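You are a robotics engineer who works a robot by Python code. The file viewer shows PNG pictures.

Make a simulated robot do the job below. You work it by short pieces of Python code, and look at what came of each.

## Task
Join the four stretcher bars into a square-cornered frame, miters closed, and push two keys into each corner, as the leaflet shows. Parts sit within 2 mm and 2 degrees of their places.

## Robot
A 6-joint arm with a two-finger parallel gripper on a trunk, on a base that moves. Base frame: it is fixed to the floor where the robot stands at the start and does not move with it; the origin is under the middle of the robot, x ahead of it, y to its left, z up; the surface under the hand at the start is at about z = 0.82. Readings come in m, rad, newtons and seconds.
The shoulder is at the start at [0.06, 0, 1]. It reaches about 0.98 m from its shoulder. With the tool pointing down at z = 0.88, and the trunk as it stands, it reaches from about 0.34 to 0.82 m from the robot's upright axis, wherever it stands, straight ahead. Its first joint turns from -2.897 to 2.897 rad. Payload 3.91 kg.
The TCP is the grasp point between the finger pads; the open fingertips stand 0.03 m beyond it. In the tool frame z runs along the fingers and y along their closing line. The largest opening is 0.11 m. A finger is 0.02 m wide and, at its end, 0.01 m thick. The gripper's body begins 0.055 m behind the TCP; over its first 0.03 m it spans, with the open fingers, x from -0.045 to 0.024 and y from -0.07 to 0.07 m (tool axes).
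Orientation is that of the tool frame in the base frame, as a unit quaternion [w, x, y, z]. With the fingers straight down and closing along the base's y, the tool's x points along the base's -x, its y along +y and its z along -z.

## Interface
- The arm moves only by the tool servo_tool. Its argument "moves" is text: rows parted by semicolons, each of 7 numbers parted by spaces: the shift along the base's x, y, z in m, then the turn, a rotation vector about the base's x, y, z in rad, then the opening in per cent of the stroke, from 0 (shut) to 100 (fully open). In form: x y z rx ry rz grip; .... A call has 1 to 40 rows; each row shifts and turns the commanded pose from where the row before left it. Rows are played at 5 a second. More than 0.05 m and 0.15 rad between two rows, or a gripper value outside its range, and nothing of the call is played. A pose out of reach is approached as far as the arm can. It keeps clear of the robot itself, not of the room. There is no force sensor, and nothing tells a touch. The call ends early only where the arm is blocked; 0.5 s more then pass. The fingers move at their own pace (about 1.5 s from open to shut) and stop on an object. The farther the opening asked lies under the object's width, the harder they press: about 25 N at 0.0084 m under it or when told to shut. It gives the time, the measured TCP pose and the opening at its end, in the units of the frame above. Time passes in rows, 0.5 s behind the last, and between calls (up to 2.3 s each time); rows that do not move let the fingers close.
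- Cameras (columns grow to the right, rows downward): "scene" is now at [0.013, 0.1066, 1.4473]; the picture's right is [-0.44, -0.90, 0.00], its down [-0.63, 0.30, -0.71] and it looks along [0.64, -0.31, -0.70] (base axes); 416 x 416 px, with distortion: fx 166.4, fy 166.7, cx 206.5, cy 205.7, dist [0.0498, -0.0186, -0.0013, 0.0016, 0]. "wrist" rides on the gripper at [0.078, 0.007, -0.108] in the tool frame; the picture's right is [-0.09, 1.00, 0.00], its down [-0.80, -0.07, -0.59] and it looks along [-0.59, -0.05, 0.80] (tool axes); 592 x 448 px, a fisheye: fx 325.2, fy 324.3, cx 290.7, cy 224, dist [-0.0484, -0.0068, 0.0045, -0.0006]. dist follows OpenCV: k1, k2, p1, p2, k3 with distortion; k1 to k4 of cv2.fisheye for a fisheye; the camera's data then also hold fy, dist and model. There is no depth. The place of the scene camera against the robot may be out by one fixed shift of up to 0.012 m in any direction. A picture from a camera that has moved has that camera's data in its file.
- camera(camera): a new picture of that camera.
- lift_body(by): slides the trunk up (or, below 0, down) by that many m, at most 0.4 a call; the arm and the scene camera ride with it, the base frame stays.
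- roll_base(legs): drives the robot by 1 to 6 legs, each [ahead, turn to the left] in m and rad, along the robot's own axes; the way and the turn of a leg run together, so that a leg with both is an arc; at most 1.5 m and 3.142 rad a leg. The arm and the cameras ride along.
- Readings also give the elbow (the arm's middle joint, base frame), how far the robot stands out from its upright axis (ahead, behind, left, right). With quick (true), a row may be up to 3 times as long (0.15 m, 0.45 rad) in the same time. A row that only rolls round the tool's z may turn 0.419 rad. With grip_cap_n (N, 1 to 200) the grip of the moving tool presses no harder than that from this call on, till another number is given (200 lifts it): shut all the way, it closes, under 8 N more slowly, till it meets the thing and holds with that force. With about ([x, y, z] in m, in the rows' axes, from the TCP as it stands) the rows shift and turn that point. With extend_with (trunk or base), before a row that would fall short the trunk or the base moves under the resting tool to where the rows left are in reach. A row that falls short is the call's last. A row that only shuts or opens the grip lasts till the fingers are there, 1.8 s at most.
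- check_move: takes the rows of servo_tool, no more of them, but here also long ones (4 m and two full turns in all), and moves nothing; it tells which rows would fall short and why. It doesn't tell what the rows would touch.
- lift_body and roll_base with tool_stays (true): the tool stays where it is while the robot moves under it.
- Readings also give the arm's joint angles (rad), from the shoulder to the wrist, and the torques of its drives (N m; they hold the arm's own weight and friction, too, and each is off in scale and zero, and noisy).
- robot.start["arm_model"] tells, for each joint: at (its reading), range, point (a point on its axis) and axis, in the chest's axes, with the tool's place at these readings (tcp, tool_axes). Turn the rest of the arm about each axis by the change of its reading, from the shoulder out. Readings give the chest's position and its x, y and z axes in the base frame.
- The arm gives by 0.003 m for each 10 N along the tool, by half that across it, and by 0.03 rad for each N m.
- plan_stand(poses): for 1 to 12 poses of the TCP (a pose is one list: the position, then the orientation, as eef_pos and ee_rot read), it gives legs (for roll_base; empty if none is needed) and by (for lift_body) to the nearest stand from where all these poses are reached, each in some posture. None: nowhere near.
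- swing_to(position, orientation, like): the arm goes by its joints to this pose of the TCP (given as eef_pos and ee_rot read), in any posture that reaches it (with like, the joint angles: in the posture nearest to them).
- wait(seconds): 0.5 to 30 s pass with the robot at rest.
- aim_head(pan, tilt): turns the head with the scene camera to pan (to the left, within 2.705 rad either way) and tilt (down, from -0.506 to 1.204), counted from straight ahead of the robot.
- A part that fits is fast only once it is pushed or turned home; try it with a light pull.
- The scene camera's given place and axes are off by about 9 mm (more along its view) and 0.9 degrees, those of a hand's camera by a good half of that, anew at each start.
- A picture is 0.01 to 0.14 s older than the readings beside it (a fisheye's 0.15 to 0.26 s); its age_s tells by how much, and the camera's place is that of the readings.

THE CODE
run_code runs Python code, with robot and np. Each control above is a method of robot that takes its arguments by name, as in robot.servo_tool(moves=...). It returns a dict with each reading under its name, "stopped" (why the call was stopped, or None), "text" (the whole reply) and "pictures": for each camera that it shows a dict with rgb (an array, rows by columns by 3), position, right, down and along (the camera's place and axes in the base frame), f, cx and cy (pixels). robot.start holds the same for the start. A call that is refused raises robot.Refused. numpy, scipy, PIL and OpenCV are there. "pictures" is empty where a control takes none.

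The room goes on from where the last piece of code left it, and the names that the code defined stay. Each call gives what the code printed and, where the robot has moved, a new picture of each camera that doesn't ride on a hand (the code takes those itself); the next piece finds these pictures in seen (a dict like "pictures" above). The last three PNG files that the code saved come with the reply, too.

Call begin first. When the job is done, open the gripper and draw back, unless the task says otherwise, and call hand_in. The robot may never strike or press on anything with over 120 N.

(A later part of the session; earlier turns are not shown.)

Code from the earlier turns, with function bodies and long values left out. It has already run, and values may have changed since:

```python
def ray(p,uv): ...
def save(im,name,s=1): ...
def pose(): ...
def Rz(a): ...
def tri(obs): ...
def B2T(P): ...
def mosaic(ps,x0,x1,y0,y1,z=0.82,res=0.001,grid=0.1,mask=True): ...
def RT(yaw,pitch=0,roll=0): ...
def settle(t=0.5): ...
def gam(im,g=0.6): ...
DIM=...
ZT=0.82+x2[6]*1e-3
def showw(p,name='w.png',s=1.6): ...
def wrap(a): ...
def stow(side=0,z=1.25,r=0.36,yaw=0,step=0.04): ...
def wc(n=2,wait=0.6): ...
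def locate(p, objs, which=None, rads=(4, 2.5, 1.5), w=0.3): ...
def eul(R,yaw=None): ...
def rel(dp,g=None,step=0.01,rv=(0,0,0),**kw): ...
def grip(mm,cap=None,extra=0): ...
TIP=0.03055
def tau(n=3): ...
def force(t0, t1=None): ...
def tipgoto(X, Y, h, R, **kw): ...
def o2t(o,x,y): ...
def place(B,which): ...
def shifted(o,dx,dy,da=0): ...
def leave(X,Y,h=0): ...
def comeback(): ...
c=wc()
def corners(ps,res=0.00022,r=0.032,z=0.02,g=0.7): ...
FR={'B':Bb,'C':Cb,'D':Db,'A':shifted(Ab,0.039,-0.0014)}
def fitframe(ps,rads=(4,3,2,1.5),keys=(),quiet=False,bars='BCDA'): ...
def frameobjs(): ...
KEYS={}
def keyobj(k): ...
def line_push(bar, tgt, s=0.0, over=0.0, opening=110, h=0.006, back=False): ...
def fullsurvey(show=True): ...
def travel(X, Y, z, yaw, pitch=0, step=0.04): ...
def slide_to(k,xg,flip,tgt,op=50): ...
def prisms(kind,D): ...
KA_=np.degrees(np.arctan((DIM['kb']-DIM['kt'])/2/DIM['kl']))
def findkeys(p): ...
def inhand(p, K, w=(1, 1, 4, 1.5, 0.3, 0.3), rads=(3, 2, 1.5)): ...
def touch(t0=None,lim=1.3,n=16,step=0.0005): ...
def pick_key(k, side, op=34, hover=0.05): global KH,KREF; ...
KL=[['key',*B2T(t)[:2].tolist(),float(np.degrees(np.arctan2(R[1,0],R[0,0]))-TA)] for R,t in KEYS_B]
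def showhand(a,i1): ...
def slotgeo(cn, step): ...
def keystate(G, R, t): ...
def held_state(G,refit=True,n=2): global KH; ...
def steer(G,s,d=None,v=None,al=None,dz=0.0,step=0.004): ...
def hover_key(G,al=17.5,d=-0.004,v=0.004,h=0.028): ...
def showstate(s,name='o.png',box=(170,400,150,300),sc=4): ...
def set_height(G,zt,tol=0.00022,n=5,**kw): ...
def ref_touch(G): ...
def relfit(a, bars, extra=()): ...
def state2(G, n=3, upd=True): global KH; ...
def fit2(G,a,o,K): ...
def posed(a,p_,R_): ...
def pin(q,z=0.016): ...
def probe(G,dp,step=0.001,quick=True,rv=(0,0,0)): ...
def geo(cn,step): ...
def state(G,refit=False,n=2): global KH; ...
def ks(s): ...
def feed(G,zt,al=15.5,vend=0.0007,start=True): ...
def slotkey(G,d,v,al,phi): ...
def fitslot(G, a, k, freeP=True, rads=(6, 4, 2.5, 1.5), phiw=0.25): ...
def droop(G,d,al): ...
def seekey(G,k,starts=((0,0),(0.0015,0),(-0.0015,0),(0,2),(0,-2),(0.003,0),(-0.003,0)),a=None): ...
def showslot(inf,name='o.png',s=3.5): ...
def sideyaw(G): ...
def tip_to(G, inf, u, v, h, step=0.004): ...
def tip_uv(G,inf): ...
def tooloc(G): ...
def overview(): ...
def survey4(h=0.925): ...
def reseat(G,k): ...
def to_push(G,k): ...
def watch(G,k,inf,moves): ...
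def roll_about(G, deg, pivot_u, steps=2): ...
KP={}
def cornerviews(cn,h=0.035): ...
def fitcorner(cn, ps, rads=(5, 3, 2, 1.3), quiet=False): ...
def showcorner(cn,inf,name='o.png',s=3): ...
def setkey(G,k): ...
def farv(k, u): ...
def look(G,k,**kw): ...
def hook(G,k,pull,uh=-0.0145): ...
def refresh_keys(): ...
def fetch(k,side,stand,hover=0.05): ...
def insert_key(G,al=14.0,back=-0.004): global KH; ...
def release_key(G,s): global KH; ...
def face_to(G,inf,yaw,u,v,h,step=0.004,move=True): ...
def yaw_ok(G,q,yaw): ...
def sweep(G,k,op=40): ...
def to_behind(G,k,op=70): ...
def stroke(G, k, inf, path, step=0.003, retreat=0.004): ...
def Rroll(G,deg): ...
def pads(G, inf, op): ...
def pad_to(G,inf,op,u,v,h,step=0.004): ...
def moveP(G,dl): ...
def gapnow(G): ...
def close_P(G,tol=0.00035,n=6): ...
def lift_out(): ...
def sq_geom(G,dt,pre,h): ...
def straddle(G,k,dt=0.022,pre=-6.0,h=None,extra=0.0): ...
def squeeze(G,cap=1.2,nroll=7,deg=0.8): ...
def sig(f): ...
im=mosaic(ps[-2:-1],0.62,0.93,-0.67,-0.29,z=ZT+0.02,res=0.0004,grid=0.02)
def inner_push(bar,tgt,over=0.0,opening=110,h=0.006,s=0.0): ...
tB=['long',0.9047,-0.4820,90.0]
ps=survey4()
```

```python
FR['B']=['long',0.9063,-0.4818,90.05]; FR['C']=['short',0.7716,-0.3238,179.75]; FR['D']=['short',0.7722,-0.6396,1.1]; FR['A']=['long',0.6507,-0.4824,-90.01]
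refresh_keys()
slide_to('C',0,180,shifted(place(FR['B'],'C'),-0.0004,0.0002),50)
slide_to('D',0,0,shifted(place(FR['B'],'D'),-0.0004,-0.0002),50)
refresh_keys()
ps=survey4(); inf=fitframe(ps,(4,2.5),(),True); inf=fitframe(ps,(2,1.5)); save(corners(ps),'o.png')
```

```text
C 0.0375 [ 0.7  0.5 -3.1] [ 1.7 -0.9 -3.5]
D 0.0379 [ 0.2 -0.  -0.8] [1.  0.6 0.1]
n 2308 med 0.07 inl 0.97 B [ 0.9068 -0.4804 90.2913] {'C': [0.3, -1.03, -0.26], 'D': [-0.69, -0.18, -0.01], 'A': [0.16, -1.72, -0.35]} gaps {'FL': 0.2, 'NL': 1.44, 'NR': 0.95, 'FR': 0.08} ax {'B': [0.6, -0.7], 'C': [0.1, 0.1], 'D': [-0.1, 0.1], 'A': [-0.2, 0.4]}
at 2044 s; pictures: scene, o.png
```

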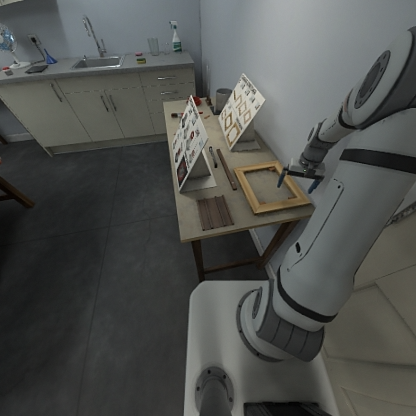

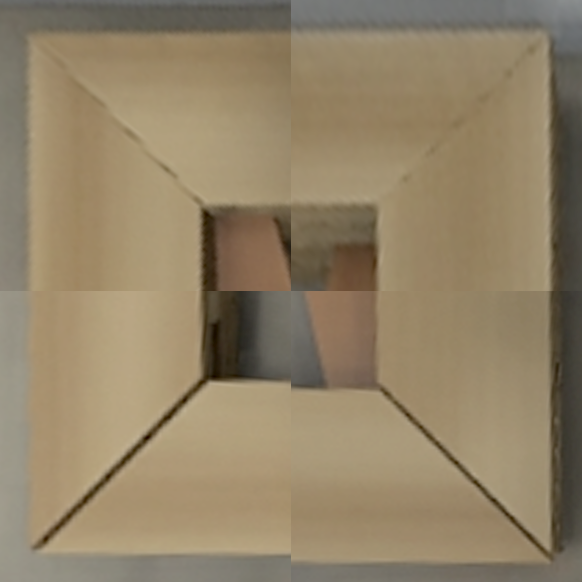

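```python
slide_to('A',0.020,180,shifted(place(FR['B'],'A'),-0.0001,0.0002,-0.1),48)
refresh_keys()
ps,inf=fullsurvey()
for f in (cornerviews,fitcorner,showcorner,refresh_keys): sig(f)
```

```text
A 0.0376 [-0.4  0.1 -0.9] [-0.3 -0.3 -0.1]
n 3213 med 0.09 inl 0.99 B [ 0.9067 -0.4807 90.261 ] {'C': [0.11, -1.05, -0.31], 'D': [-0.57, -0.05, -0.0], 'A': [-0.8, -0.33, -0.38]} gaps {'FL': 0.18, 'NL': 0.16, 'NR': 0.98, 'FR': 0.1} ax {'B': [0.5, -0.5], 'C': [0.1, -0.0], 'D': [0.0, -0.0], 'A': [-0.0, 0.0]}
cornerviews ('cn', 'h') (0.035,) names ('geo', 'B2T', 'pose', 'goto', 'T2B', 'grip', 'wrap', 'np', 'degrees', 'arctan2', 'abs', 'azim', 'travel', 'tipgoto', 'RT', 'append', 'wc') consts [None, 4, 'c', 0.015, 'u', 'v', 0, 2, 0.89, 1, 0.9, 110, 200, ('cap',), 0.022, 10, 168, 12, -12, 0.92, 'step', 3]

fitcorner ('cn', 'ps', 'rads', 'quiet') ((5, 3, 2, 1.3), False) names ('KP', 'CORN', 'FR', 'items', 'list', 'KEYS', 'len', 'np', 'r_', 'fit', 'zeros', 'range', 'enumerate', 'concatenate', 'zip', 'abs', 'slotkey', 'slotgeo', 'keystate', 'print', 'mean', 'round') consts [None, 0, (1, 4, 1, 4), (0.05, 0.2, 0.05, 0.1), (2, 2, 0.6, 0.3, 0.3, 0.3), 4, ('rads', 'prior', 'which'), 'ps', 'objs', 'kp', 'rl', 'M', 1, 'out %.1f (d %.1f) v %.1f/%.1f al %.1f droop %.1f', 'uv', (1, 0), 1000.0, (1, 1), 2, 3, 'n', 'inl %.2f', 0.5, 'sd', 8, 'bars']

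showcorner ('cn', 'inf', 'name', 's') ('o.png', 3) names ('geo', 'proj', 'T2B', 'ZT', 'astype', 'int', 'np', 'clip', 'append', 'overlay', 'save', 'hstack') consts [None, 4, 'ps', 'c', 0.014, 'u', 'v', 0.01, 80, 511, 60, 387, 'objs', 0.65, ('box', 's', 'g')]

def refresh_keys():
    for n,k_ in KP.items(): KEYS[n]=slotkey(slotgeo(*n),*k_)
at 2074 s; pictures: scene, o.png
```

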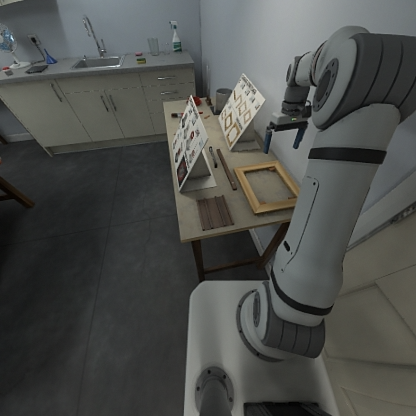

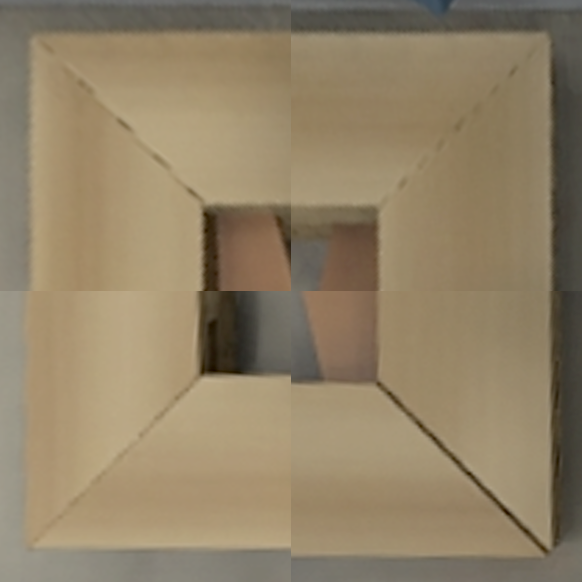

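```python
for cn,ii in (('FL',[2,3,4,5]),('FR',[2,3,4,5]),('NR',[0,1,4,5])):
    try:
        o=fitcorner(cn,[ps[i] for i in ii])
    except Exception as e: print(cn,'err',repr(e))
im=mosaic(ps[-2:-1],0.63,0.93,-0.66,-0.30,z=ZT+0.012,res=0.0004,grid=0.02)
save(gam(im,0.7),'o.png')
```

```text
('FL', 4) out 34.3 (d 22.2) v 0.2/1.9 al 1.7 droop 2.2 n 23 inl 1.00 sd [3.17 0.64 1.38 3.69] bars [-0.01 -0.02 -0.06 -0.03]
('FR', 4) out 33.4 (d 23.1) v 0.3/0.2 al -0.1 droop 2.4 n 26 inl 1.00 sd [7.39 1.79 1.12 1.71] bars [-0.12 -0.02 -0.04 -0.  ]
('NR', 4) out 34.4 (d 22.1) v 0.9/1.3 al 0.4 droop 3.4 n 36 inl 1.00 sd [0.22 0.43 0.69 1.38] bars [ 0.   -0.04 -0.09 -0.01]
at 2074 s; pictures: o.png
```

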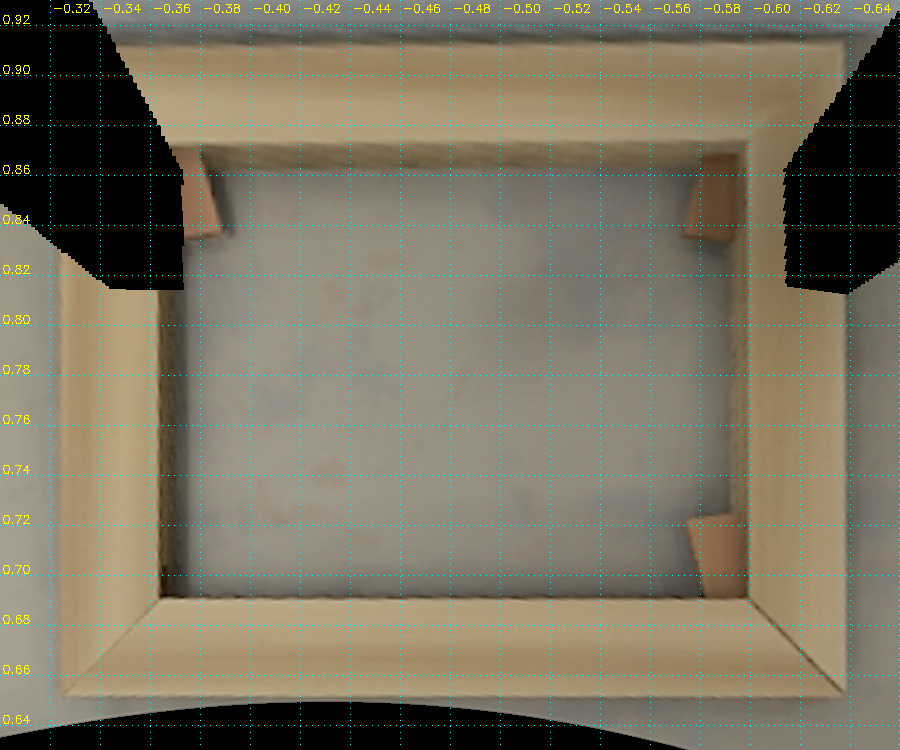

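```python
print(KL)
i1=fetch(KL[4],-1,(-0.1,0.16))
```

```text
[['key', 0.3925823113391108, 0.5260391633410787, 97.70313893630487], ['key', 0.45229094135205505, 0.523909793413107, 30.94359115807498], ['key', 0.37243829149789703, 0.24595196141255163, 94.0005176858729], ['key', 0.6221552031433963, 0.29306100125715484, 38.17626804698082], ['key', 0.3745813879748393, 0.1253430971197634, -35.95023343550575], ['key', 0.47953598142359916, 0.0716828956046484, -22.911835327648376]]
at [-0.106  0.153  1.573]
key [  0.3749   0.1252 -36.0012] 72 0.96
adj [-0.19 -0.27] 5.02 [ 0.21  0.09 -0.2 ]
adj [-0.21 -0.34] 4.97 [-0.03 -0.07  0.28]
touch [ 0.1  0.  -3.4] width 0.0196 butt in tool [-1.92  0.15 31.69] yaw -2.83
ref [-0.02  0.    0.    0.03 -0.64  0.02] after lift [-0.04 -0.08 -0.    0.03  0.02  0.  ] 63 1.0 0.0197
at 2128 s; pictures: scene, o.png
```

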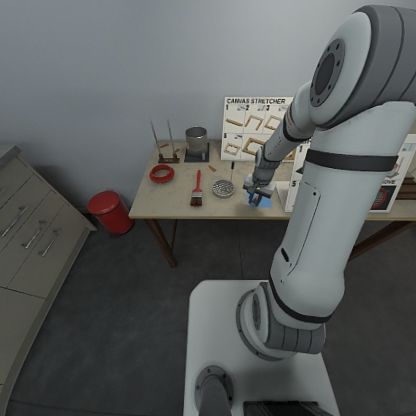

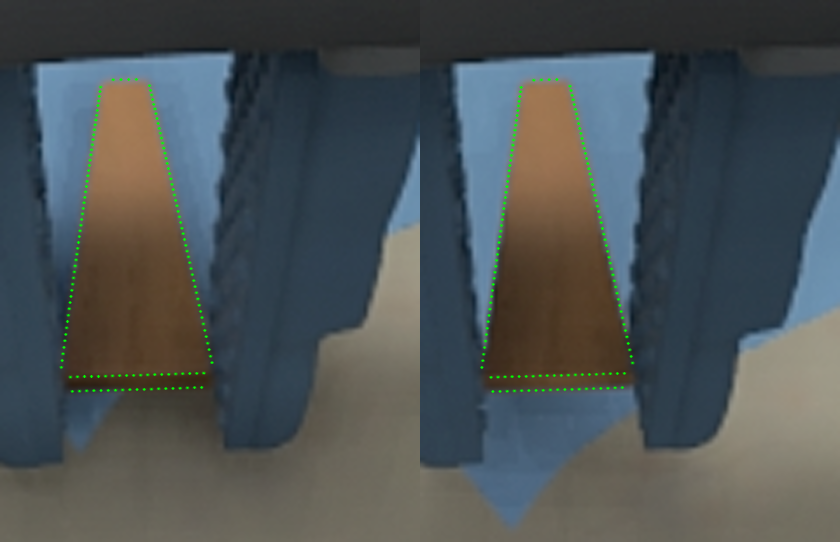

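```python
comeback()
G=geo('NL',4); print(G)
s,ok=insert_key(G); print(ok); showstate(s)
```

```text
at [ 0.521 -1.047 78.578]
{'c': array([ 0.6906, -0.3657]), 'u': array([-1.    ,  0.0008]), 'v': array([-0.0008, -1.    ]), 'P': 'A', 'Q': 'C', 'up': False, 'side': -1, 'zb': 0.00543, 'ang': np.float64(179.95220136329016), 'mouth': np.float64(0.014620142672353424), 'cn': 'NL', 'step': 4}
hover dfar -4.2 v 2.3 al 15.5 z 28.68/28.01 Pyaw -90.04 [ 0.15 -0.15  0.    0.    0.04  0.02] inl 0.99
touch [ 0.2  0.2 -1.1] dfar -4.3 v 3.1 al 16.2 z 0.25/-0.07 Pyaw -90.06 [-0.05  0.16 -0.    0.01  0.02 -0.36]
start dfar -1.4 v 4.0 al 15.3 z 5.58/5.25 Pyaw -90.07 dend 11.5
(1.9 v2.6 z5.28 P-0.03) (3.7 v1.9 z5.62 P-0.04) (7.0 v1.4 z5.45 P-0.02) (9.3 v1.5 z5.57 P0.02) (11.9 v1.3 z5.72 P0.03)
end dfar 11.9 v 1.3 al 15.4 z 5.72/5.39 Pyaw -90.03 inl 1.00
True
at 2189 s; pictures: scene, o.png
```

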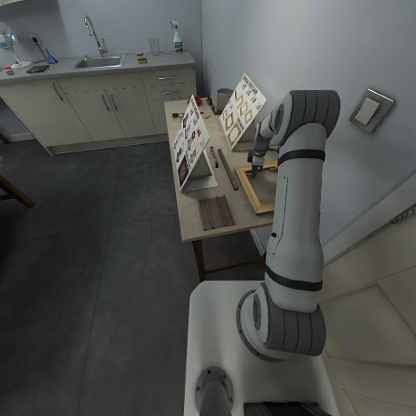

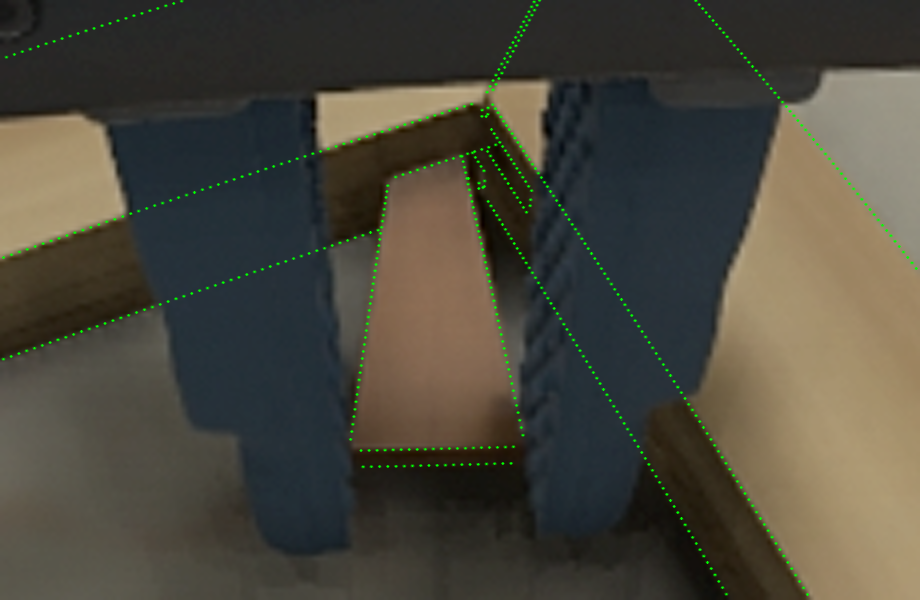

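```python
k,inf=release_key(G,s)
k,inf=sweep(G,k)
a=wc()
ims=[gam(mosaic([p],0.59,0.72,-0.45,-0.32,z=ZT+z,res=0.0003,grid=0.01),0.6) for p,z in ((ps[1],0.015),(ps[1],0.0))]
save(np.hstack(ims),'o.png'); showw(a); print(B2T(ps[1]['position']))
```

```text
before release dfar 11.8 v 0.7 al 15.3 z 4.96/4.59 Pyaw -90.02
open 20.7 0.0243
key d 9.4 v 0.2 al 15.4 droop 6.9 butt near u -44.7 v 15.3 far v 34.8 | n 61 inl 1.00 all 0.99 P [1.1  0.05] -89.97
key d 10.0 v 0.0 al 15.2 droop 5.2 butt near u -44.3 v 14.8 far v 34.3 | n 9 inl 0.78 all 0.99 P [-0.05  0.17] -90.00
swept [-66.9  32.1   1.6]
key d 11.2 v 0.7 al -0.3 droop 5.3 butt near u -45.1 v 0.4 far v 21.3 | n 79 inl 0.96 all 0.98 P [ 0.08 -0.11] -89.96
[ 0.6843 -0.4515  1.0316]
at 2213 s; pictures: scene, o.png, w.png
```

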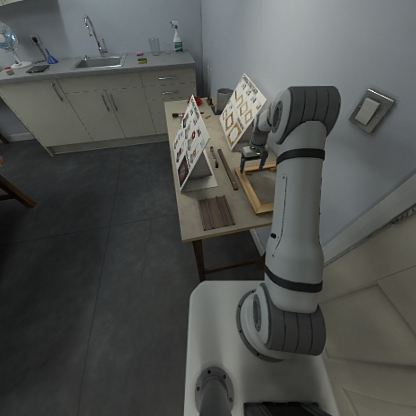

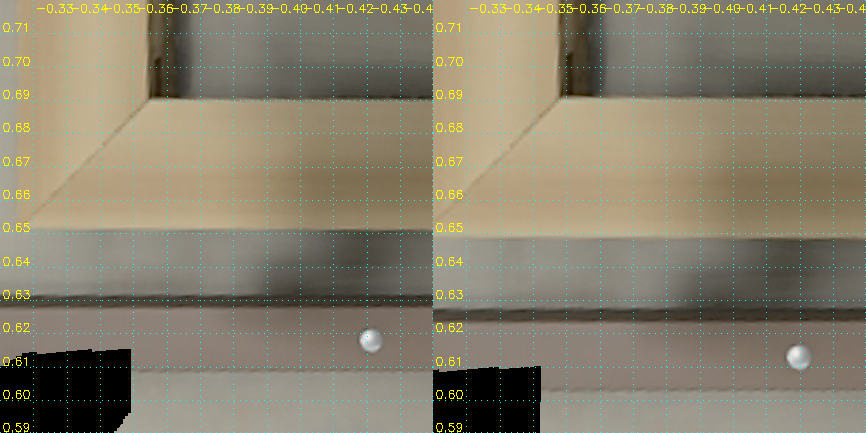

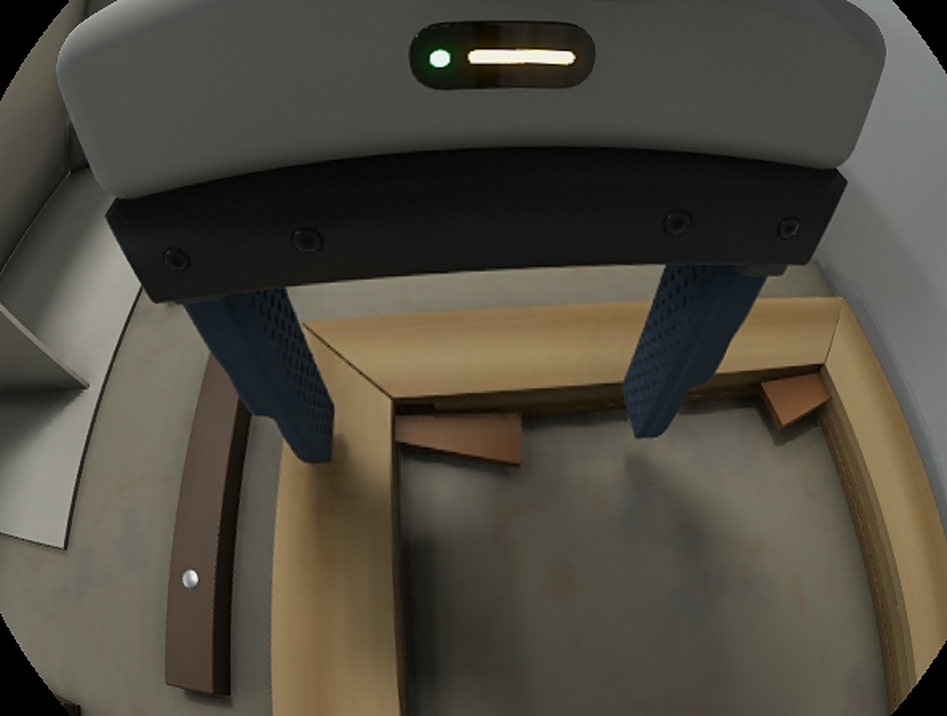

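```python
k,inf=straddle(G,k,dt=0.022,pre=-8)
a=wc(); showw(a)
```

```text
key d 11.3 v 0.5 al -0.0 droop 4.8 butt near u -45.1 v 0.5 far v 21.4 | n 73 inl 1.00 all 0.92 P [0.54 0.03] -89.93
key d 11.2 v 0.6 al -0.1 droop 4.7 butt near u -45.2 v 0.5 far v 21.4 | n 87 inl 1.00 all 0.99 P [-0.01 -0.  ] -89.96
pads [array([-48.8,  12.8,   1.8]), array([53.4, 12. , 15.8])] uc 2.6/2.6 wt 73.8
at 2223 s; pictures: scene, w.png
```

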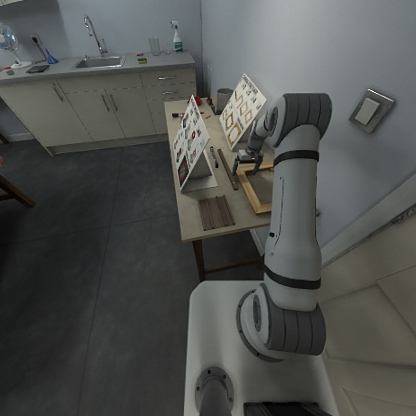

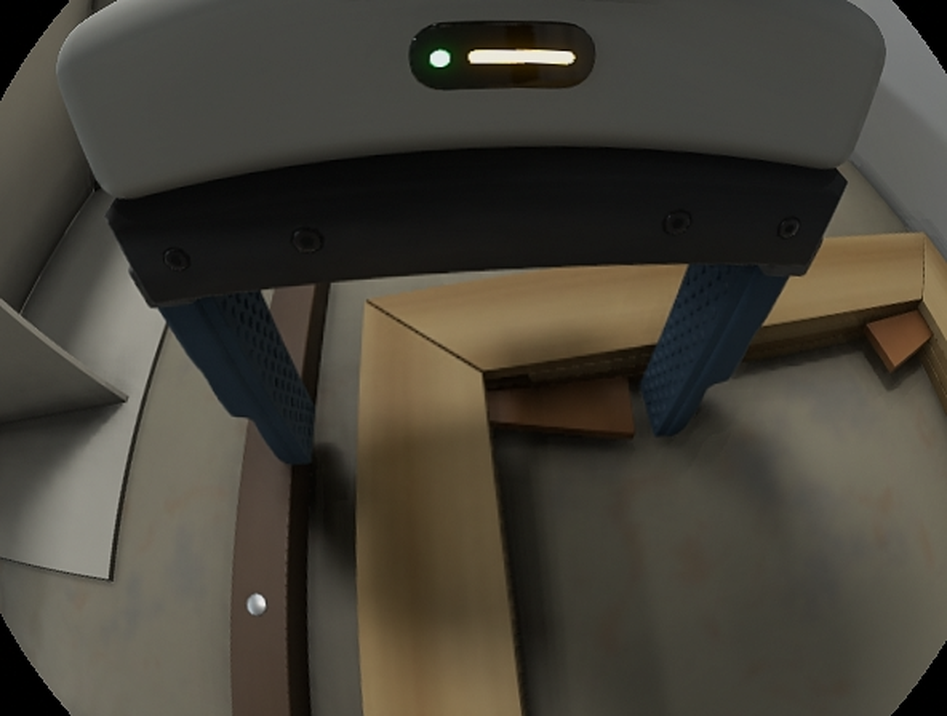

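```python
k,inf=squeeze(G)
g,inf=gapnow(G); print('gap',g*1e3)
k,inf=look(G,k)
a=wc(); showw(a)
```

```text
openings [0.0743] target 0.0738
key d 22.3 v 1.9 al -2.1 droop 2.8 butt near u -34.2 v -0.2 far v 20.8 | n 61 inl 1.00 all 0.95 P [0.22 0.  ] -89.96
P moved [-0.    0.22  0.  ]
gap 1.2066519057739242
key d 22.3 v 1.9 al -2.2 droop 2.8 butt near u -34.2 v -0.2 far v 20.8 | n 61 inl 1.00 all 0.95 P [ 0.07 -0.  ] -89.95
at 2230 s; pictures: scene, w.png
```

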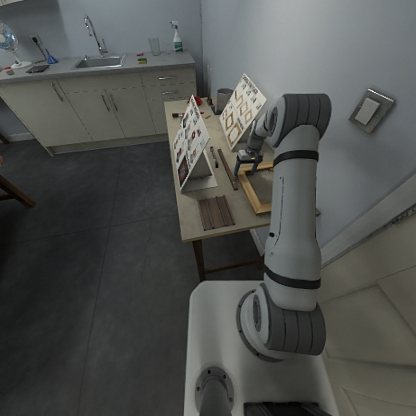

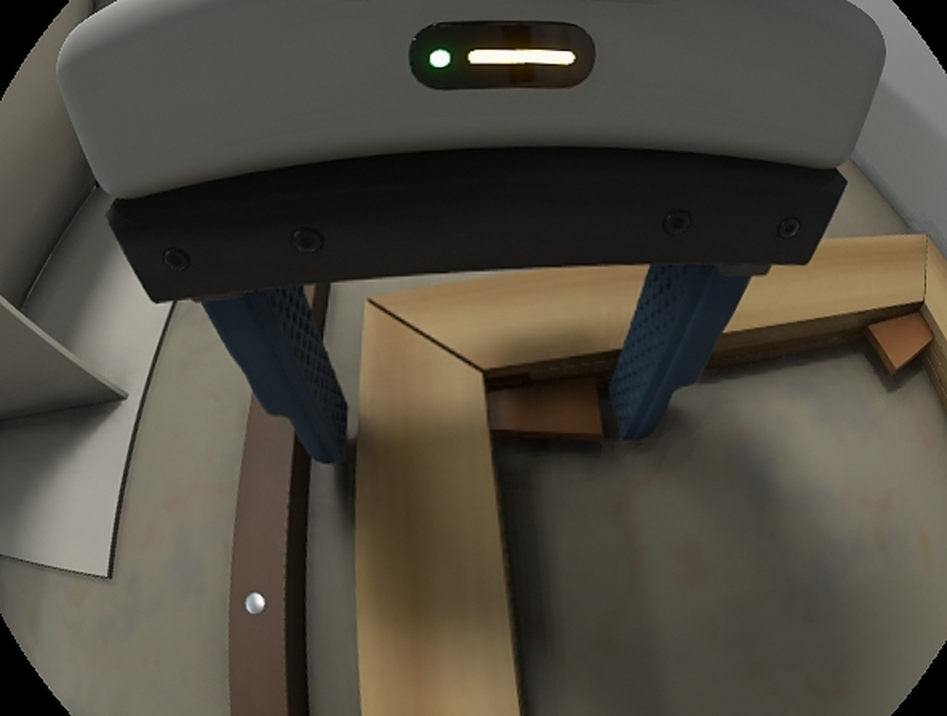

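```python
lift_out(); refresh_keys(); ps,inf=fullsurvey(); print(KP)
```

```text
n 3251 med 0.09 inl 0.98 B [ 0.906  -0.4812 90.3125] {'C': [0.07, -1.29, -0.41], 'D': [-0.55, -0.05, -0.02], 'A': [-0.71, -0.74, -0.15]} gaps {'FL': 0.21, 'NL': 1.12, 'NR': 0.81, 'FR': 0.1} ax {'B': [0.5, -0.5], 'C': [0.1, -0.1], 'D': [0.0, -0.0], 'A': [-0.1, 0.1]}
{('NR', 4): [np.float64(0.02205905810712066), np.float64(0.0008819304056126357), np.float64(0.4149097294179901), np.float64(3.39930235672813)], ('FL', 4): [np.float64(0.022186927946895408), np.float64(0.00024403834902460625), np.float64(1.656313437545221), np.float64(2.2062082630429987)], ('FR', 4): [np.float64(0.023092076878014893), np.float64(0.00028473122816288353), np.float64(-0.10827675947996629), np.float64(2.446187057726759)], ('NL', 4): [np.float64(0.022253254538162195), np.float64(0.001905875849187507), np.float64(-2.1603759128483464), np.float64(2.80983058431075)]}
at 2249 s; pictures: scene, o.png
```

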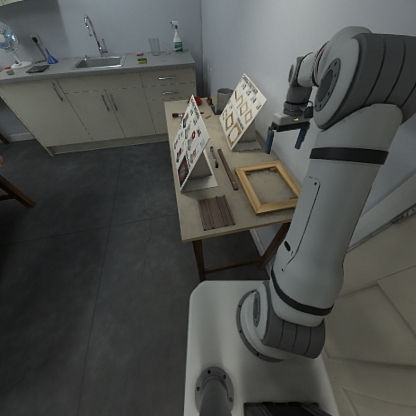

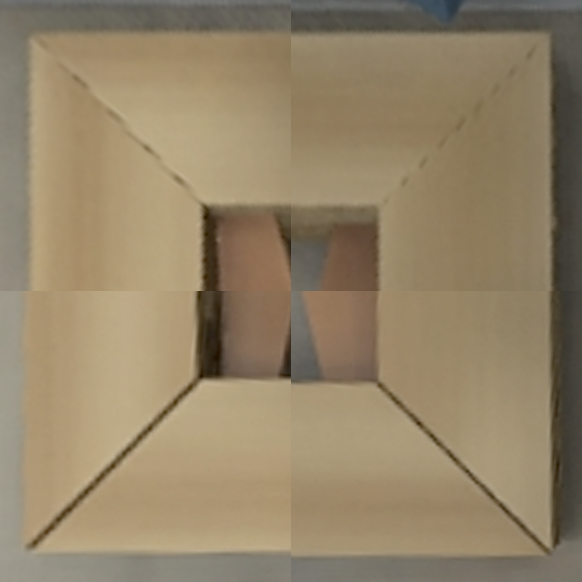

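```python
line_push('C',place(FR['B'],'C'),0.0,0.0002,110)
refresh_keys(); ps,inf=fullsurvey()
```

```text
push C from -3.68 da 0.08 n 244 F [ 0.2 -0.4 -0.6]
n 3150 med 0.09 inl 0.99 B [ 0.9064 -0.481  90.2292] {'C': [0.81, 0.2, -0.03], 'D': [-0.58, -0.24, 0.04], 'A': [-0.16, -1.01, 0.0]} gaps {'FL': 0.17, 'NL': 0.14, 'NR': 0.62, 'FR': 0.09} ax {'B': [0.7, -0.7], 'C': [0.5, -0.4], 'D': [0.1, -0.1], 'A': [-0.2, 0.1]}
at 2285 s; pictures: scene, o.png
```

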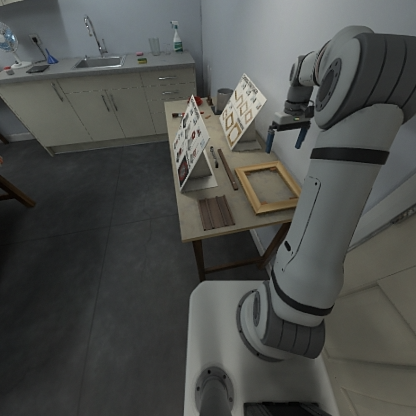

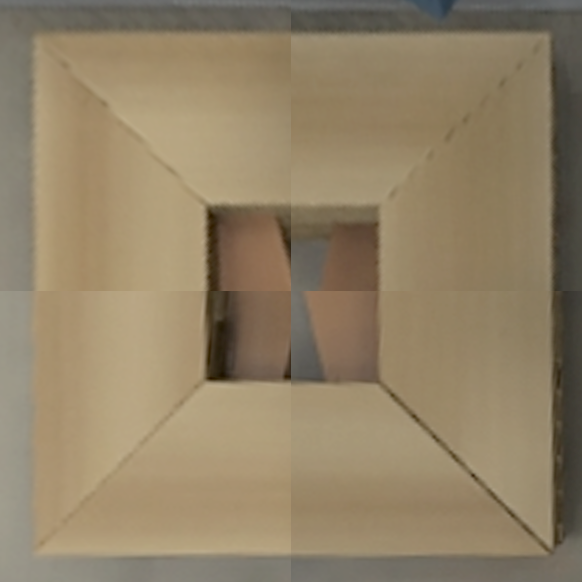

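```python
line_push('A',shifted(place(FR['B'],'A'),-0.0003,0),0.030,0.0,14)
refresh_keys(); ps,inf=fullsurvey()
```

```text
push A from -3.0 da -0.05 n 367 F [ 0.6  0.1 -0.3]
n 3196 med 0.09 inl 0.98 B [ 0.9065 -0.4808 90.2965] {'C': [0.6, 0.04, -0.04], 'D': [-0.49, -0.55, 0.1], 'A': [-0.2, -0.29, 0.18]} gaps {'FL': 0.16, 'NL': 0.19, 'NR': 0.18, 'FR': 0.11} ax {'B': [0.6, -0.6], 'C': [0.4, -0.3], 'D': [-0.1, 0.1], 'A': [-0.0, 0.0]}
at 2318 s; pictures: scene, o.png
```

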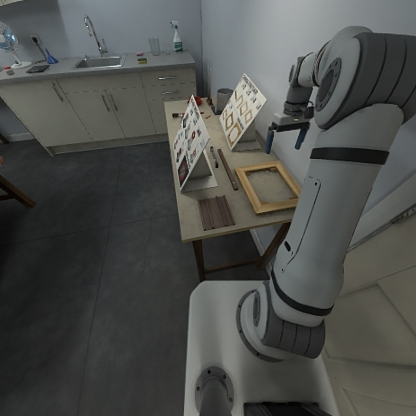

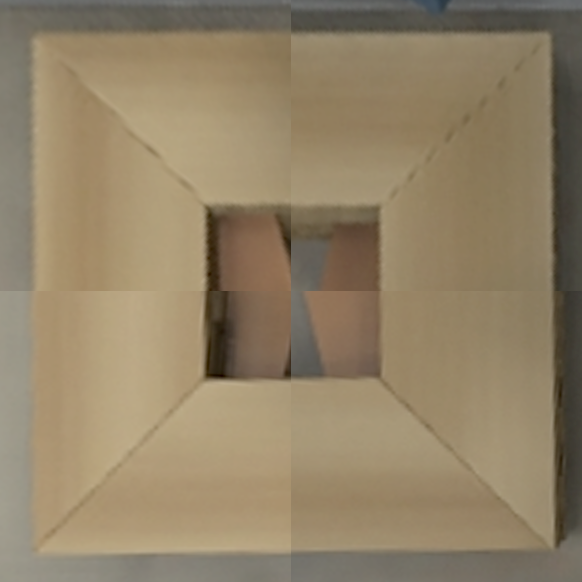

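```python
def cviews(cn,h=0.030,op=86):
    G4=geo(cn,4); u,v=G4['u'],G4['v']; out=[]
    if B2T(pose()[0])[2]<0.885: rel([0,0,0.89-B2T(pose()[0])[2]],step=0.02)
    grip(op,cap=200)
    for d,q in ((u,G4['c']-0.018*u+0.016*v),(-v,G4['c']-0.018*u+0.016*v)):
        yaw=wrap(np.degrees(np.arctan2(d[1],d[0])))
        q=q.copy(); q[0]=min(q[0],0.926-(0.048 if abs(d[0])>0.7 else max(0.056,op/2000+0.019)))
        qq=q-np.array([0.03,0]) if q[0]>0.8 else q
        travel(*qq,0.905,yaw); tipgoto(*q,h,RT(yaw),step=0.02); out.append(wc(3)); tipgoto(*qq,0.05,RT(yaw),step=0.02)
    return out
CV={}
for cn in ('NR','NL','FL','FR'):
    CV[cn]=cviews(cn); o=fitcorner(cn,CV[cn]); showcorner(cn,o,cn+'.png',2)
```

```text
('NR', 4) out 34.4 (d 22.0) v 1.1/1.7 al 0.6 droop 1.5 n 107 inl 1.00 sd [0.12 0.21 0.29 0.42] bars [-0.55 -0.04 -0.14 -0.01]
('NL', 4) out 34.6 (d 21.9) v 0.1/0.3 al 0.2 droop 1.6 n 100 inl 1.00 sd [0.13 0.23 0.31 0.45] bars [-0.23  0.02  0.1   0.02]
('FL', 4) out 33.9 (d 22.6) v 0.2/1.0 al 0.9 droop 2.0 n 97 inl 0.99 sd [0.13 0.2  0.28 0.41] bars [-0.14 -0.03  0.17 -0.02]
('FR', 4) out 33.5 (d 23.0) v 0.1/0.3 al 0.1 droop 1.8 n 108 inl 0.99 sd [0.15 0.27 0.37 0.49] bars [-0.25  0.03 -0.02  0.09]
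at 2370 s; pictures: scene, NL.png, FL.png, FR.png
```

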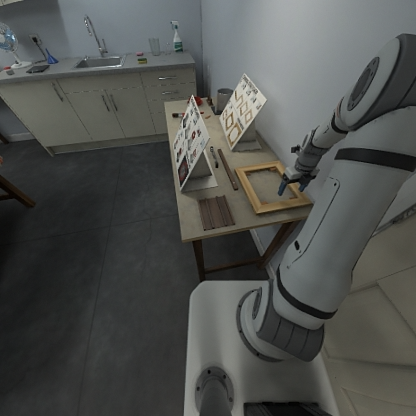

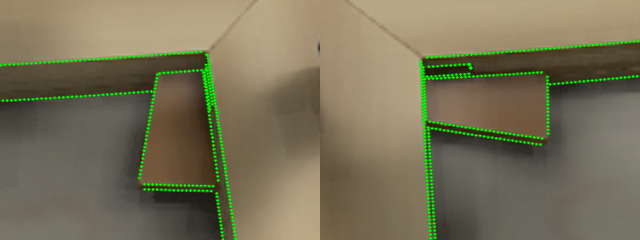

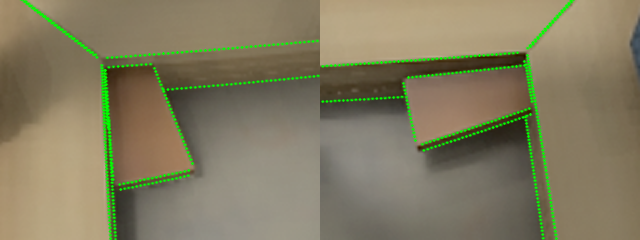

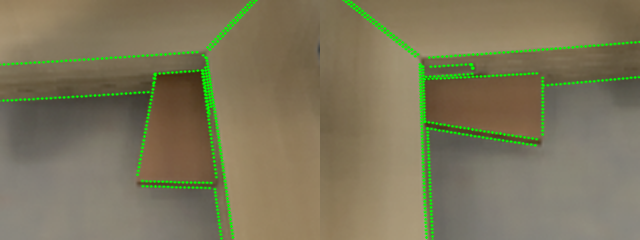

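```python
def seat(cn,step,dt=0.0232,pre=-3):
    global G,k
    G=geo(cn,step); k,inf=straddle(G,list(KP[(cn,step)]),dt=dt,pre=pre)
    k,inf=squeeze(G); g,inf=gapnow(G); print('gap %.2f'%(g*1e3)); k,inf=look(G,k); return g
g=seat('NR',4); a=wc(); showw(a)
```

```text
key d 22.0 v 1.4 al 0.1 droop 3.2 butt near u -34.4 v 1.4 far v 22.3 | n 67 inl 0.96 all 0.98 P [ 0.28 -0.25] -89.77
key d 22.1 v 1.2 al 0.2 droop 2.9 butt near u -34.4 v 1.4 far v 22.3 | n 78 inl 1.00 all 0.99 P [ 0.02 -0.01] -89.73
pads [array([-37.9,  12. ,   2.5]), array([44.1, 12.5,  7.1])] uc 3.0/3.0 wt 71.5
openings [0.0721] target 0.0715
key d 23.2 v 0.9 al -0.1 droop 2.4 butt near u -33.3 v 0.8 far v 21.7 | n 74 inl 1.00 all 0.99 P [-0.32  0.02] -89.70
P moved [ 0.   -0.32  0.02]
gap 0.32
key d 23.2 v 0.9 al -0.1 droop 2.4 butt near u -33.3 v 0.8 far v 21.7 | n 75 inl 1.00 all 0.99 P [ 0. -0.] -89.70
at 2387 s; pictures: scene, w.png
```

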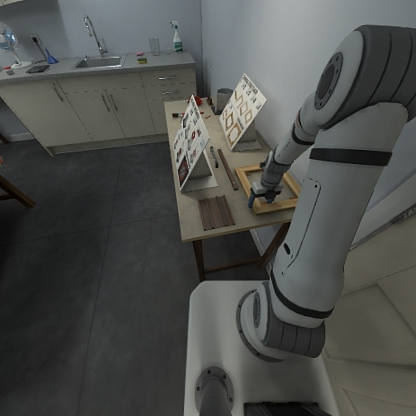

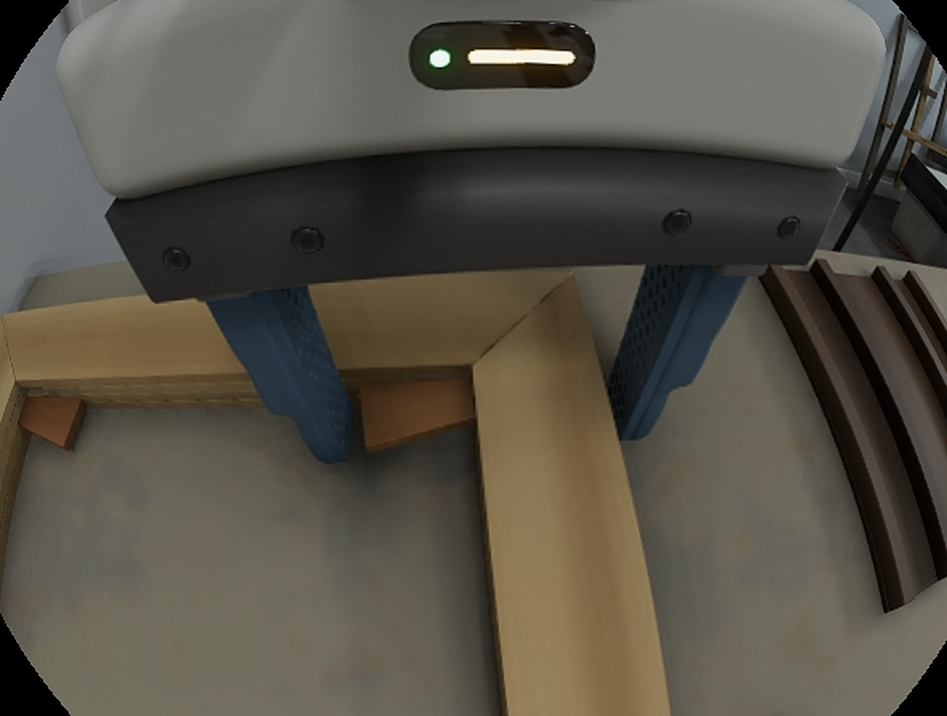

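```python
lift_out(); refresh_keys()
g=seat('NL',4,dt=0.0234); a=wc(); showw(a)
```

```text
key d 22.0 v 0.1 al -0.2 droop 3.2 butt near u -34.5 v -0.0 far v 20.9 | n 56 inl 0.96 all 1.00 P [0.29 0.07] -89.64
key d 22.0 v 0.1 al -0.1 droop 2.8 butt near u -34.4 v -0.0 far v 20.9 | n 59 inl 1.00 all 1.00 P [-0.03 -0.01] -89.65
pads [array([-38.1,  12.7,   1.5]), array([43.8, 12.6,  6. ])] uc 3.0/3.0 wt 71.5
openings [0.0722] target 0.0715
key d 23.1 v -0.1 al -0.0 droop 2.8 butt near u -33.4 v -0.1 far v 20.8 | n 56 inl 0.98 all 0.99 P [-0.86 -0.03] -89.68
P moved [ 0.   -0.86 -0.03]
gap 0.27
key d 23.1 v -0.1 al -0.0 droop 2.8 butt near u -33.4 v -0.1 far v 20.8 | n 54 inl 1.00 all 1.00 P [0.01 0.  ] -89.69
at 2411 s; pictures: scene, w.png
```

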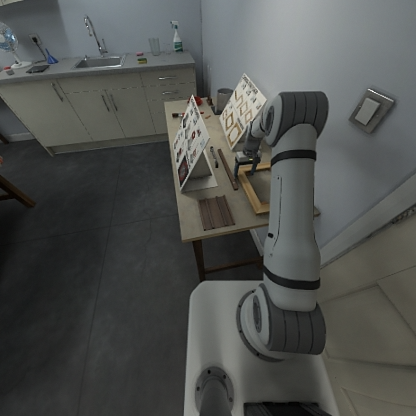

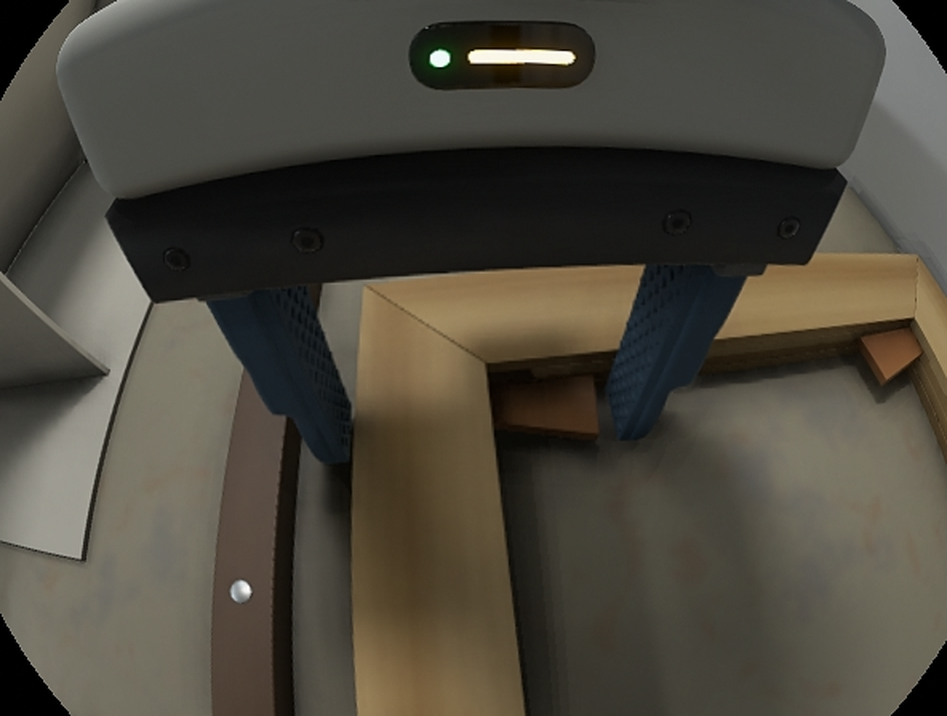

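```python
lift_out(); refresh_keys(); ps,inf=fullsurvey(False)
leave(-0.1,0.35)
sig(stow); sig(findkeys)
grip(110,cap=200); travel(0.55,0.30,1.06,20); a=wc(3); showw(a); print(findkeys(a))
```

```text
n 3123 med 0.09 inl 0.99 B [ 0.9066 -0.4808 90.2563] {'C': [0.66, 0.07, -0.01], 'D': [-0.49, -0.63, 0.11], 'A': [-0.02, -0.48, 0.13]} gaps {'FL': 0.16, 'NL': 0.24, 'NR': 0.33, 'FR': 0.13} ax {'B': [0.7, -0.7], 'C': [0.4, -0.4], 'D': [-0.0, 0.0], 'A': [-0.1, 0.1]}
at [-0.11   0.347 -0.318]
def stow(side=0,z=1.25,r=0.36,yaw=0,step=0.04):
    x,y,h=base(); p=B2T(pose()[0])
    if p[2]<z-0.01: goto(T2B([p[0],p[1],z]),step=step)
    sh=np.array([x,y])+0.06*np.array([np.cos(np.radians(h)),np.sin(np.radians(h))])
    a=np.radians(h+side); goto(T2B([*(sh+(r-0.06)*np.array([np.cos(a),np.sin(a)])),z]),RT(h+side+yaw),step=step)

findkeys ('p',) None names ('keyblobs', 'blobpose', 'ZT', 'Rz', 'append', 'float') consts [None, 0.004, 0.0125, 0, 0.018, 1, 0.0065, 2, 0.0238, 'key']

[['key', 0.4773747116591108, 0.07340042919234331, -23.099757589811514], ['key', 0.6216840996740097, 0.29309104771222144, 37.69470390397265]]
at 2468 s; pictures: scene, w.png
```

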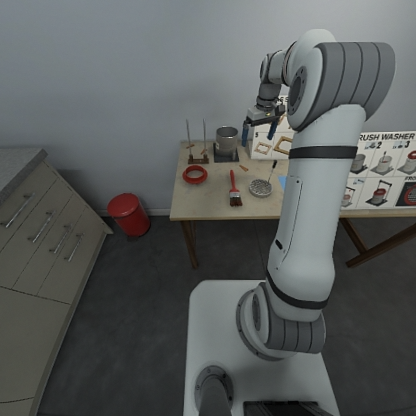

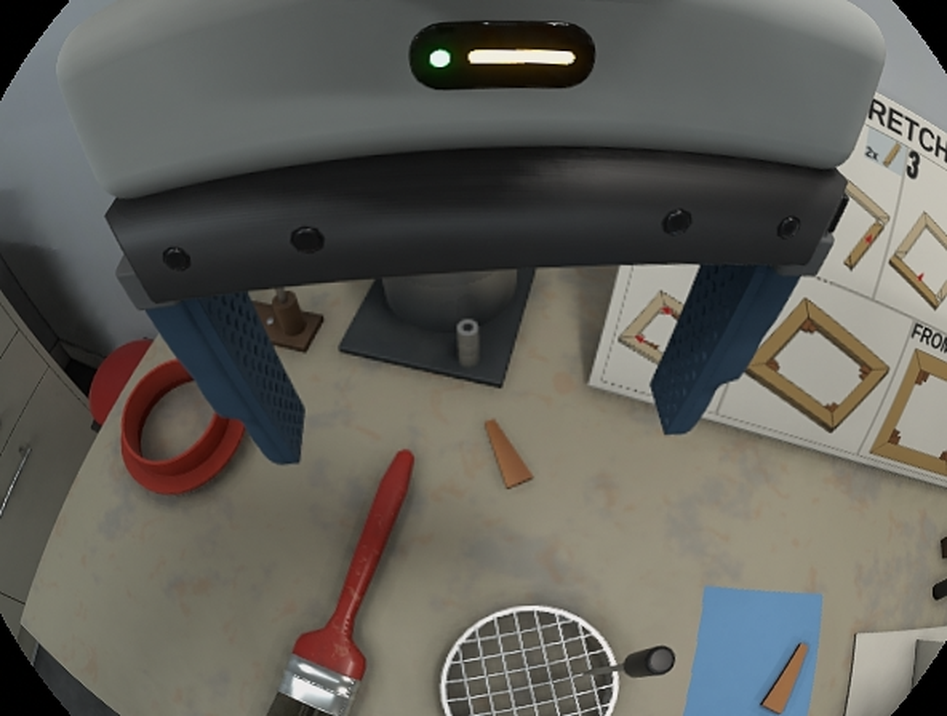

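```python
a0=a; travel(0.56,0.24,1.06,45); a1=wc(3); showw(a1)
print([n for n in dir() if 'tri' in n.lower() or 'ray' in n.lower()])
```

```text
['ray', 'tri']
at 2470 s; pictures: scene, w.png
```

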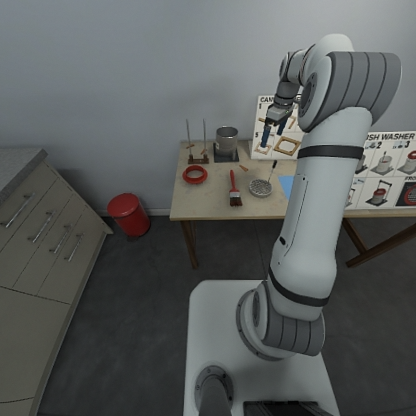

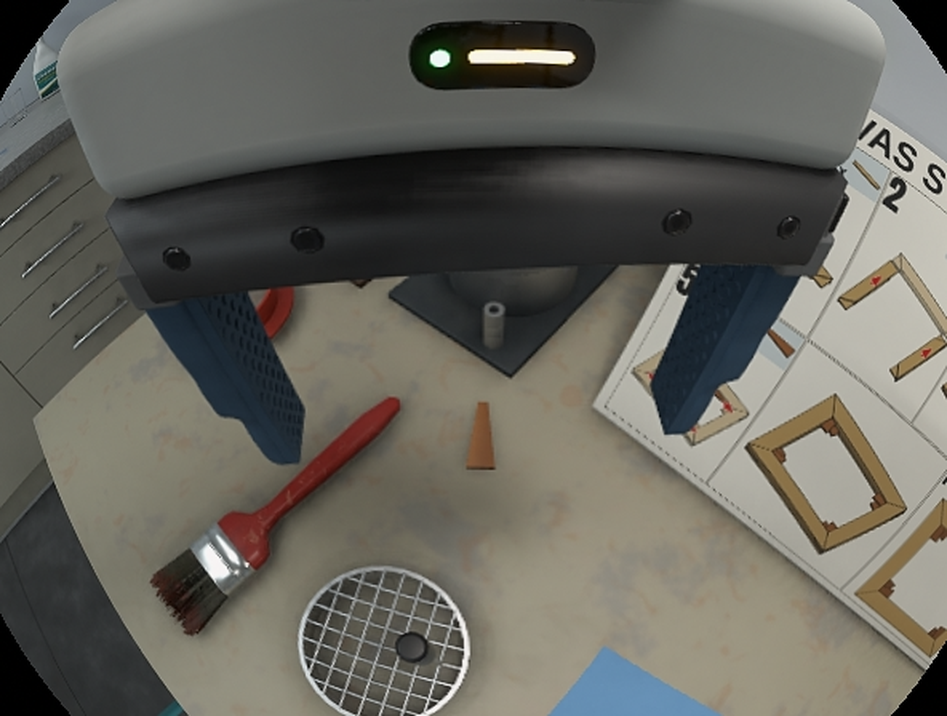

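```python
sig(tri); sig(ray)
def tri2(lst):
    A=np.zeros((3,3)); b=np.zeros(3)
    for p,uv in lst:
        d=np.array(ray(p,uv)).reshape(-1)[:3] if False else None
    return None
```

```text
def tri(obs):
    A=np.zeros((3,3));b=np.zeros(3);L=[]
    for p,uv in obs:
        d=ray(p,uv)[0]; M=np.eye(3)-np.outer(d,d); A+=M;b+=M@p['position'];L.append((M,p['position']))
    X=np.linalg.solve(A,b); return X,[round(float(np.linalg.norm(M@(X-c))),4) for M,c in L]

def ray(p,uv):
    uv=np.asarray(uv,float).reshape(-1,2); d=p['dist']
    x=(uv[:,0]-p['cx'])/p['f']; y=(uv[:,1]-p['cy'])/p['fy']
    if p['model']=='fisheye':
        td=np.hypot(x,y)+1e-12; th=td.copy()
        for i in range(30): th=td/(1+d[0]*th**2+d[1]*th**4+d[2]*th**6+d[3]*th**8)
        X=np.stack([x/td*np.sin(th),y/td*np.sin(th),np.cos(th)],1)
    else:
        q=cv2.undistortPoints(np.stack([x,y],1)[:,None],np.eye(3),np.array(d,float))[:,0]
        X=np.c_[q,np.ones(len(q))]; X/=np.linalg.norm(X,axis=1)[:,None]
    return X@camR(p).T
at 2470 s; pictures: none, as the robot has not moved
```

```python
for n,u0,u1 in (('handle',(660,660),(412,647)),('peg',(468,327),(493,309))):
    X,e=tri([(a0,np.array(u0)/1.6),(a1,np.array(u1)/1.6)]); print(n,B2T(X).round(3),e)
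print(findkeys(a1))
```

```text
handle [-0.045 -0.142  1.383] [0.034, 0.034]
peg [0.628 0.32  0.901] [0.0157, 0.0157]
[['key', 0.6197079920700247, 0.2927742526292456, 38.00935199055599]]
at 2470 s; pictures: none, as the robot has not moved
```

```python
print(B2T(a0['position']),B2T(a1['position']))
def hit(p,uv,z):
    d=ray(p,uv)[0]; t=(z-p['position'][2])/d[2]; return B2T(p['position']+t*d)
for n,u0,u1 in (('handle',(660,660),(412,647)),('peg',(468,327),(493,309)),('keybutt',(520,484),(481,467))):
    for z in (0.82,0.86,0.90,0.94,0.98):
        print(n,z,hit(a0,np.array(u0)/1.6,z).round(3),hit(a1,np.array(u1)/1.6,z).round(3))
```

```text
[0.476  0.2822 1.1674] [0.5001 0.1913 1.1652]
handle 0.82 [1.426 0.99  0.82 ] [1.27  0.711 0.82 ]
handle 0.86 [1.317 0.909 0.86 ] [1.181 0.651 0.86 ]
handle 0.9 [1.207 0.827 0.9  ] [1.092 0.591 0.9  ]
handle 0.94 [1.098 0.746 0.94 ] [1.003 0.53  0.94 ]
handle 0.98 [0.989 0.664 0.98 ] [0.913 0.47  0.98 ]
peg 0.82 [0.695 0.344 0.82 ] [0.648 0.344 0.82 ]
peg 0.86 [0.669 0.337 0.86 ] [0.631 0.327 0.86 ]
peg 0.9 [0.644 0.33  0.9  ] [0.614 0.309 0.9  ]
peg 0.94 [0.619 0.323 0.94 ] [0.597 0.291 0.94 ]
peg 0.98 [0.594 0.316 0.98 ] [0.58  0.273 0.98 ]
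keybutt 0.82 [0.87  0.448 0.82 ] [0.794 0.459 0.82 ]
keybutt 0.86 [0.824 0.429 0.86 ] [0.76  0.428 0.86 ]
keybutt 0.9 [0.779 0.41  0.9  ] [0.726 0.397 0.9  ]
keybutt 0.94 [0.734 0.391 0.94 ] [0.692 0.366 0.94 ]
keybutt 0.98 [0.688 0.372 0.98 ] [0.658 0.335 0.98 ]
at 2470 s; pictures: none, as the robot has not moved
```

```python
def raw(u): return np.array([591.0,447.0])-(np.array(u)+0.5)/1.6+0.5
for n,u0,u1 in (('handle',(660,660),(412,647)),('peg',(468,327),(493,309)),('keybutt',(520,484),(481,467))):
    X,e=tri([(a0,raw(u0)),(a1,raw(u1))]); print(n,B2T(X).round(3),e)
```

```text
handle [0.496 0.219 0.975] [0.0006, 0.0006]
peg [0.71  0.355 0.874] [0.0008, 0.0008]
keybutt [0.621 0.293 0.824] [0.0001, 0.0001]
at 2470 s; pictures: none, as the robot has not moved
```

```python
kk=KL[3]; side=-1
yaw=wrap(kk[3]-side*KA_); travel(kk[1],kk[2],1.06,yaw); travel(kk[1],kk[2],0.99,yaw); a=wc()
c=[q for q in findkeys(a) if np.hypot(q[1]-kk[1],q[2]-kk[2])<0.015]; assert c,findkeys(a)
a,b,i1=pick_key(c[0],side,hover=0.05); showhand(a,i1)
```

```text
Traceback (most recent call last):
  File "code155", line 3, in <module>
    c=[q for q in findkeys(a) if np.hypot(q[1]-kk[1],q[2]-kk[2])<0.015]; assert c,findkeys(a)
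                  ~~~~~~~~^^^
  File "code23", line 25, in blobpose
    c=(X*wt[:,None]).sum(0)/wt.sum(); Y=X[:,:2]-c[:2]; ev,V=np.linalg.eigh((Y*wt[:,None]).T@Y/wt.sum()); a=V[:,1]
                                        ~^^^^^^
IndexError: too many indices for array: array is 1-dimensional, but 2 were indexed
at 2472 s; pictures: scene
```

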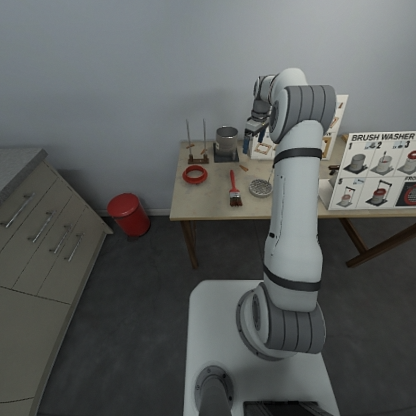

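```python
import linecache
def hit(p,uv,z=0.82):
    D=ray(p,uv); t=(z-p['position'][2])/D[:,2]
    return p['position']+D*t[:,None]
a=wc()
c=[q for q in findkeys(a) if np.hypot(q[1]-kk[1],q[2]-kk[2])<0.015]; assert c,findkeys(a)
a,b,i1=pick_key(c[0],side,hover=0.05); showhand(a,i1)
```

```text
key [ 0.6226  0.2933 38.0405] 73 1.0
adj [-0.63  0.1 ] 6.21 [ 0.1  -0.   -0.07]
adj [-0.61  0.13] 6.25 [ 0.1  -0.01 -0.14]
touch [ 0.2  0.1 -2.5] width 0.0201 butt in tool [-1.84  0.19 30.92] yaw -7.09
ref [-0.03 -0.01 -0.    0.02 -0.55 -0.01] after lift [ 0.08 -0.03  0.    0.04  0.38  0.06] 71 1.0 0.0201
at 2493 s; pictures: scene, o.png
```

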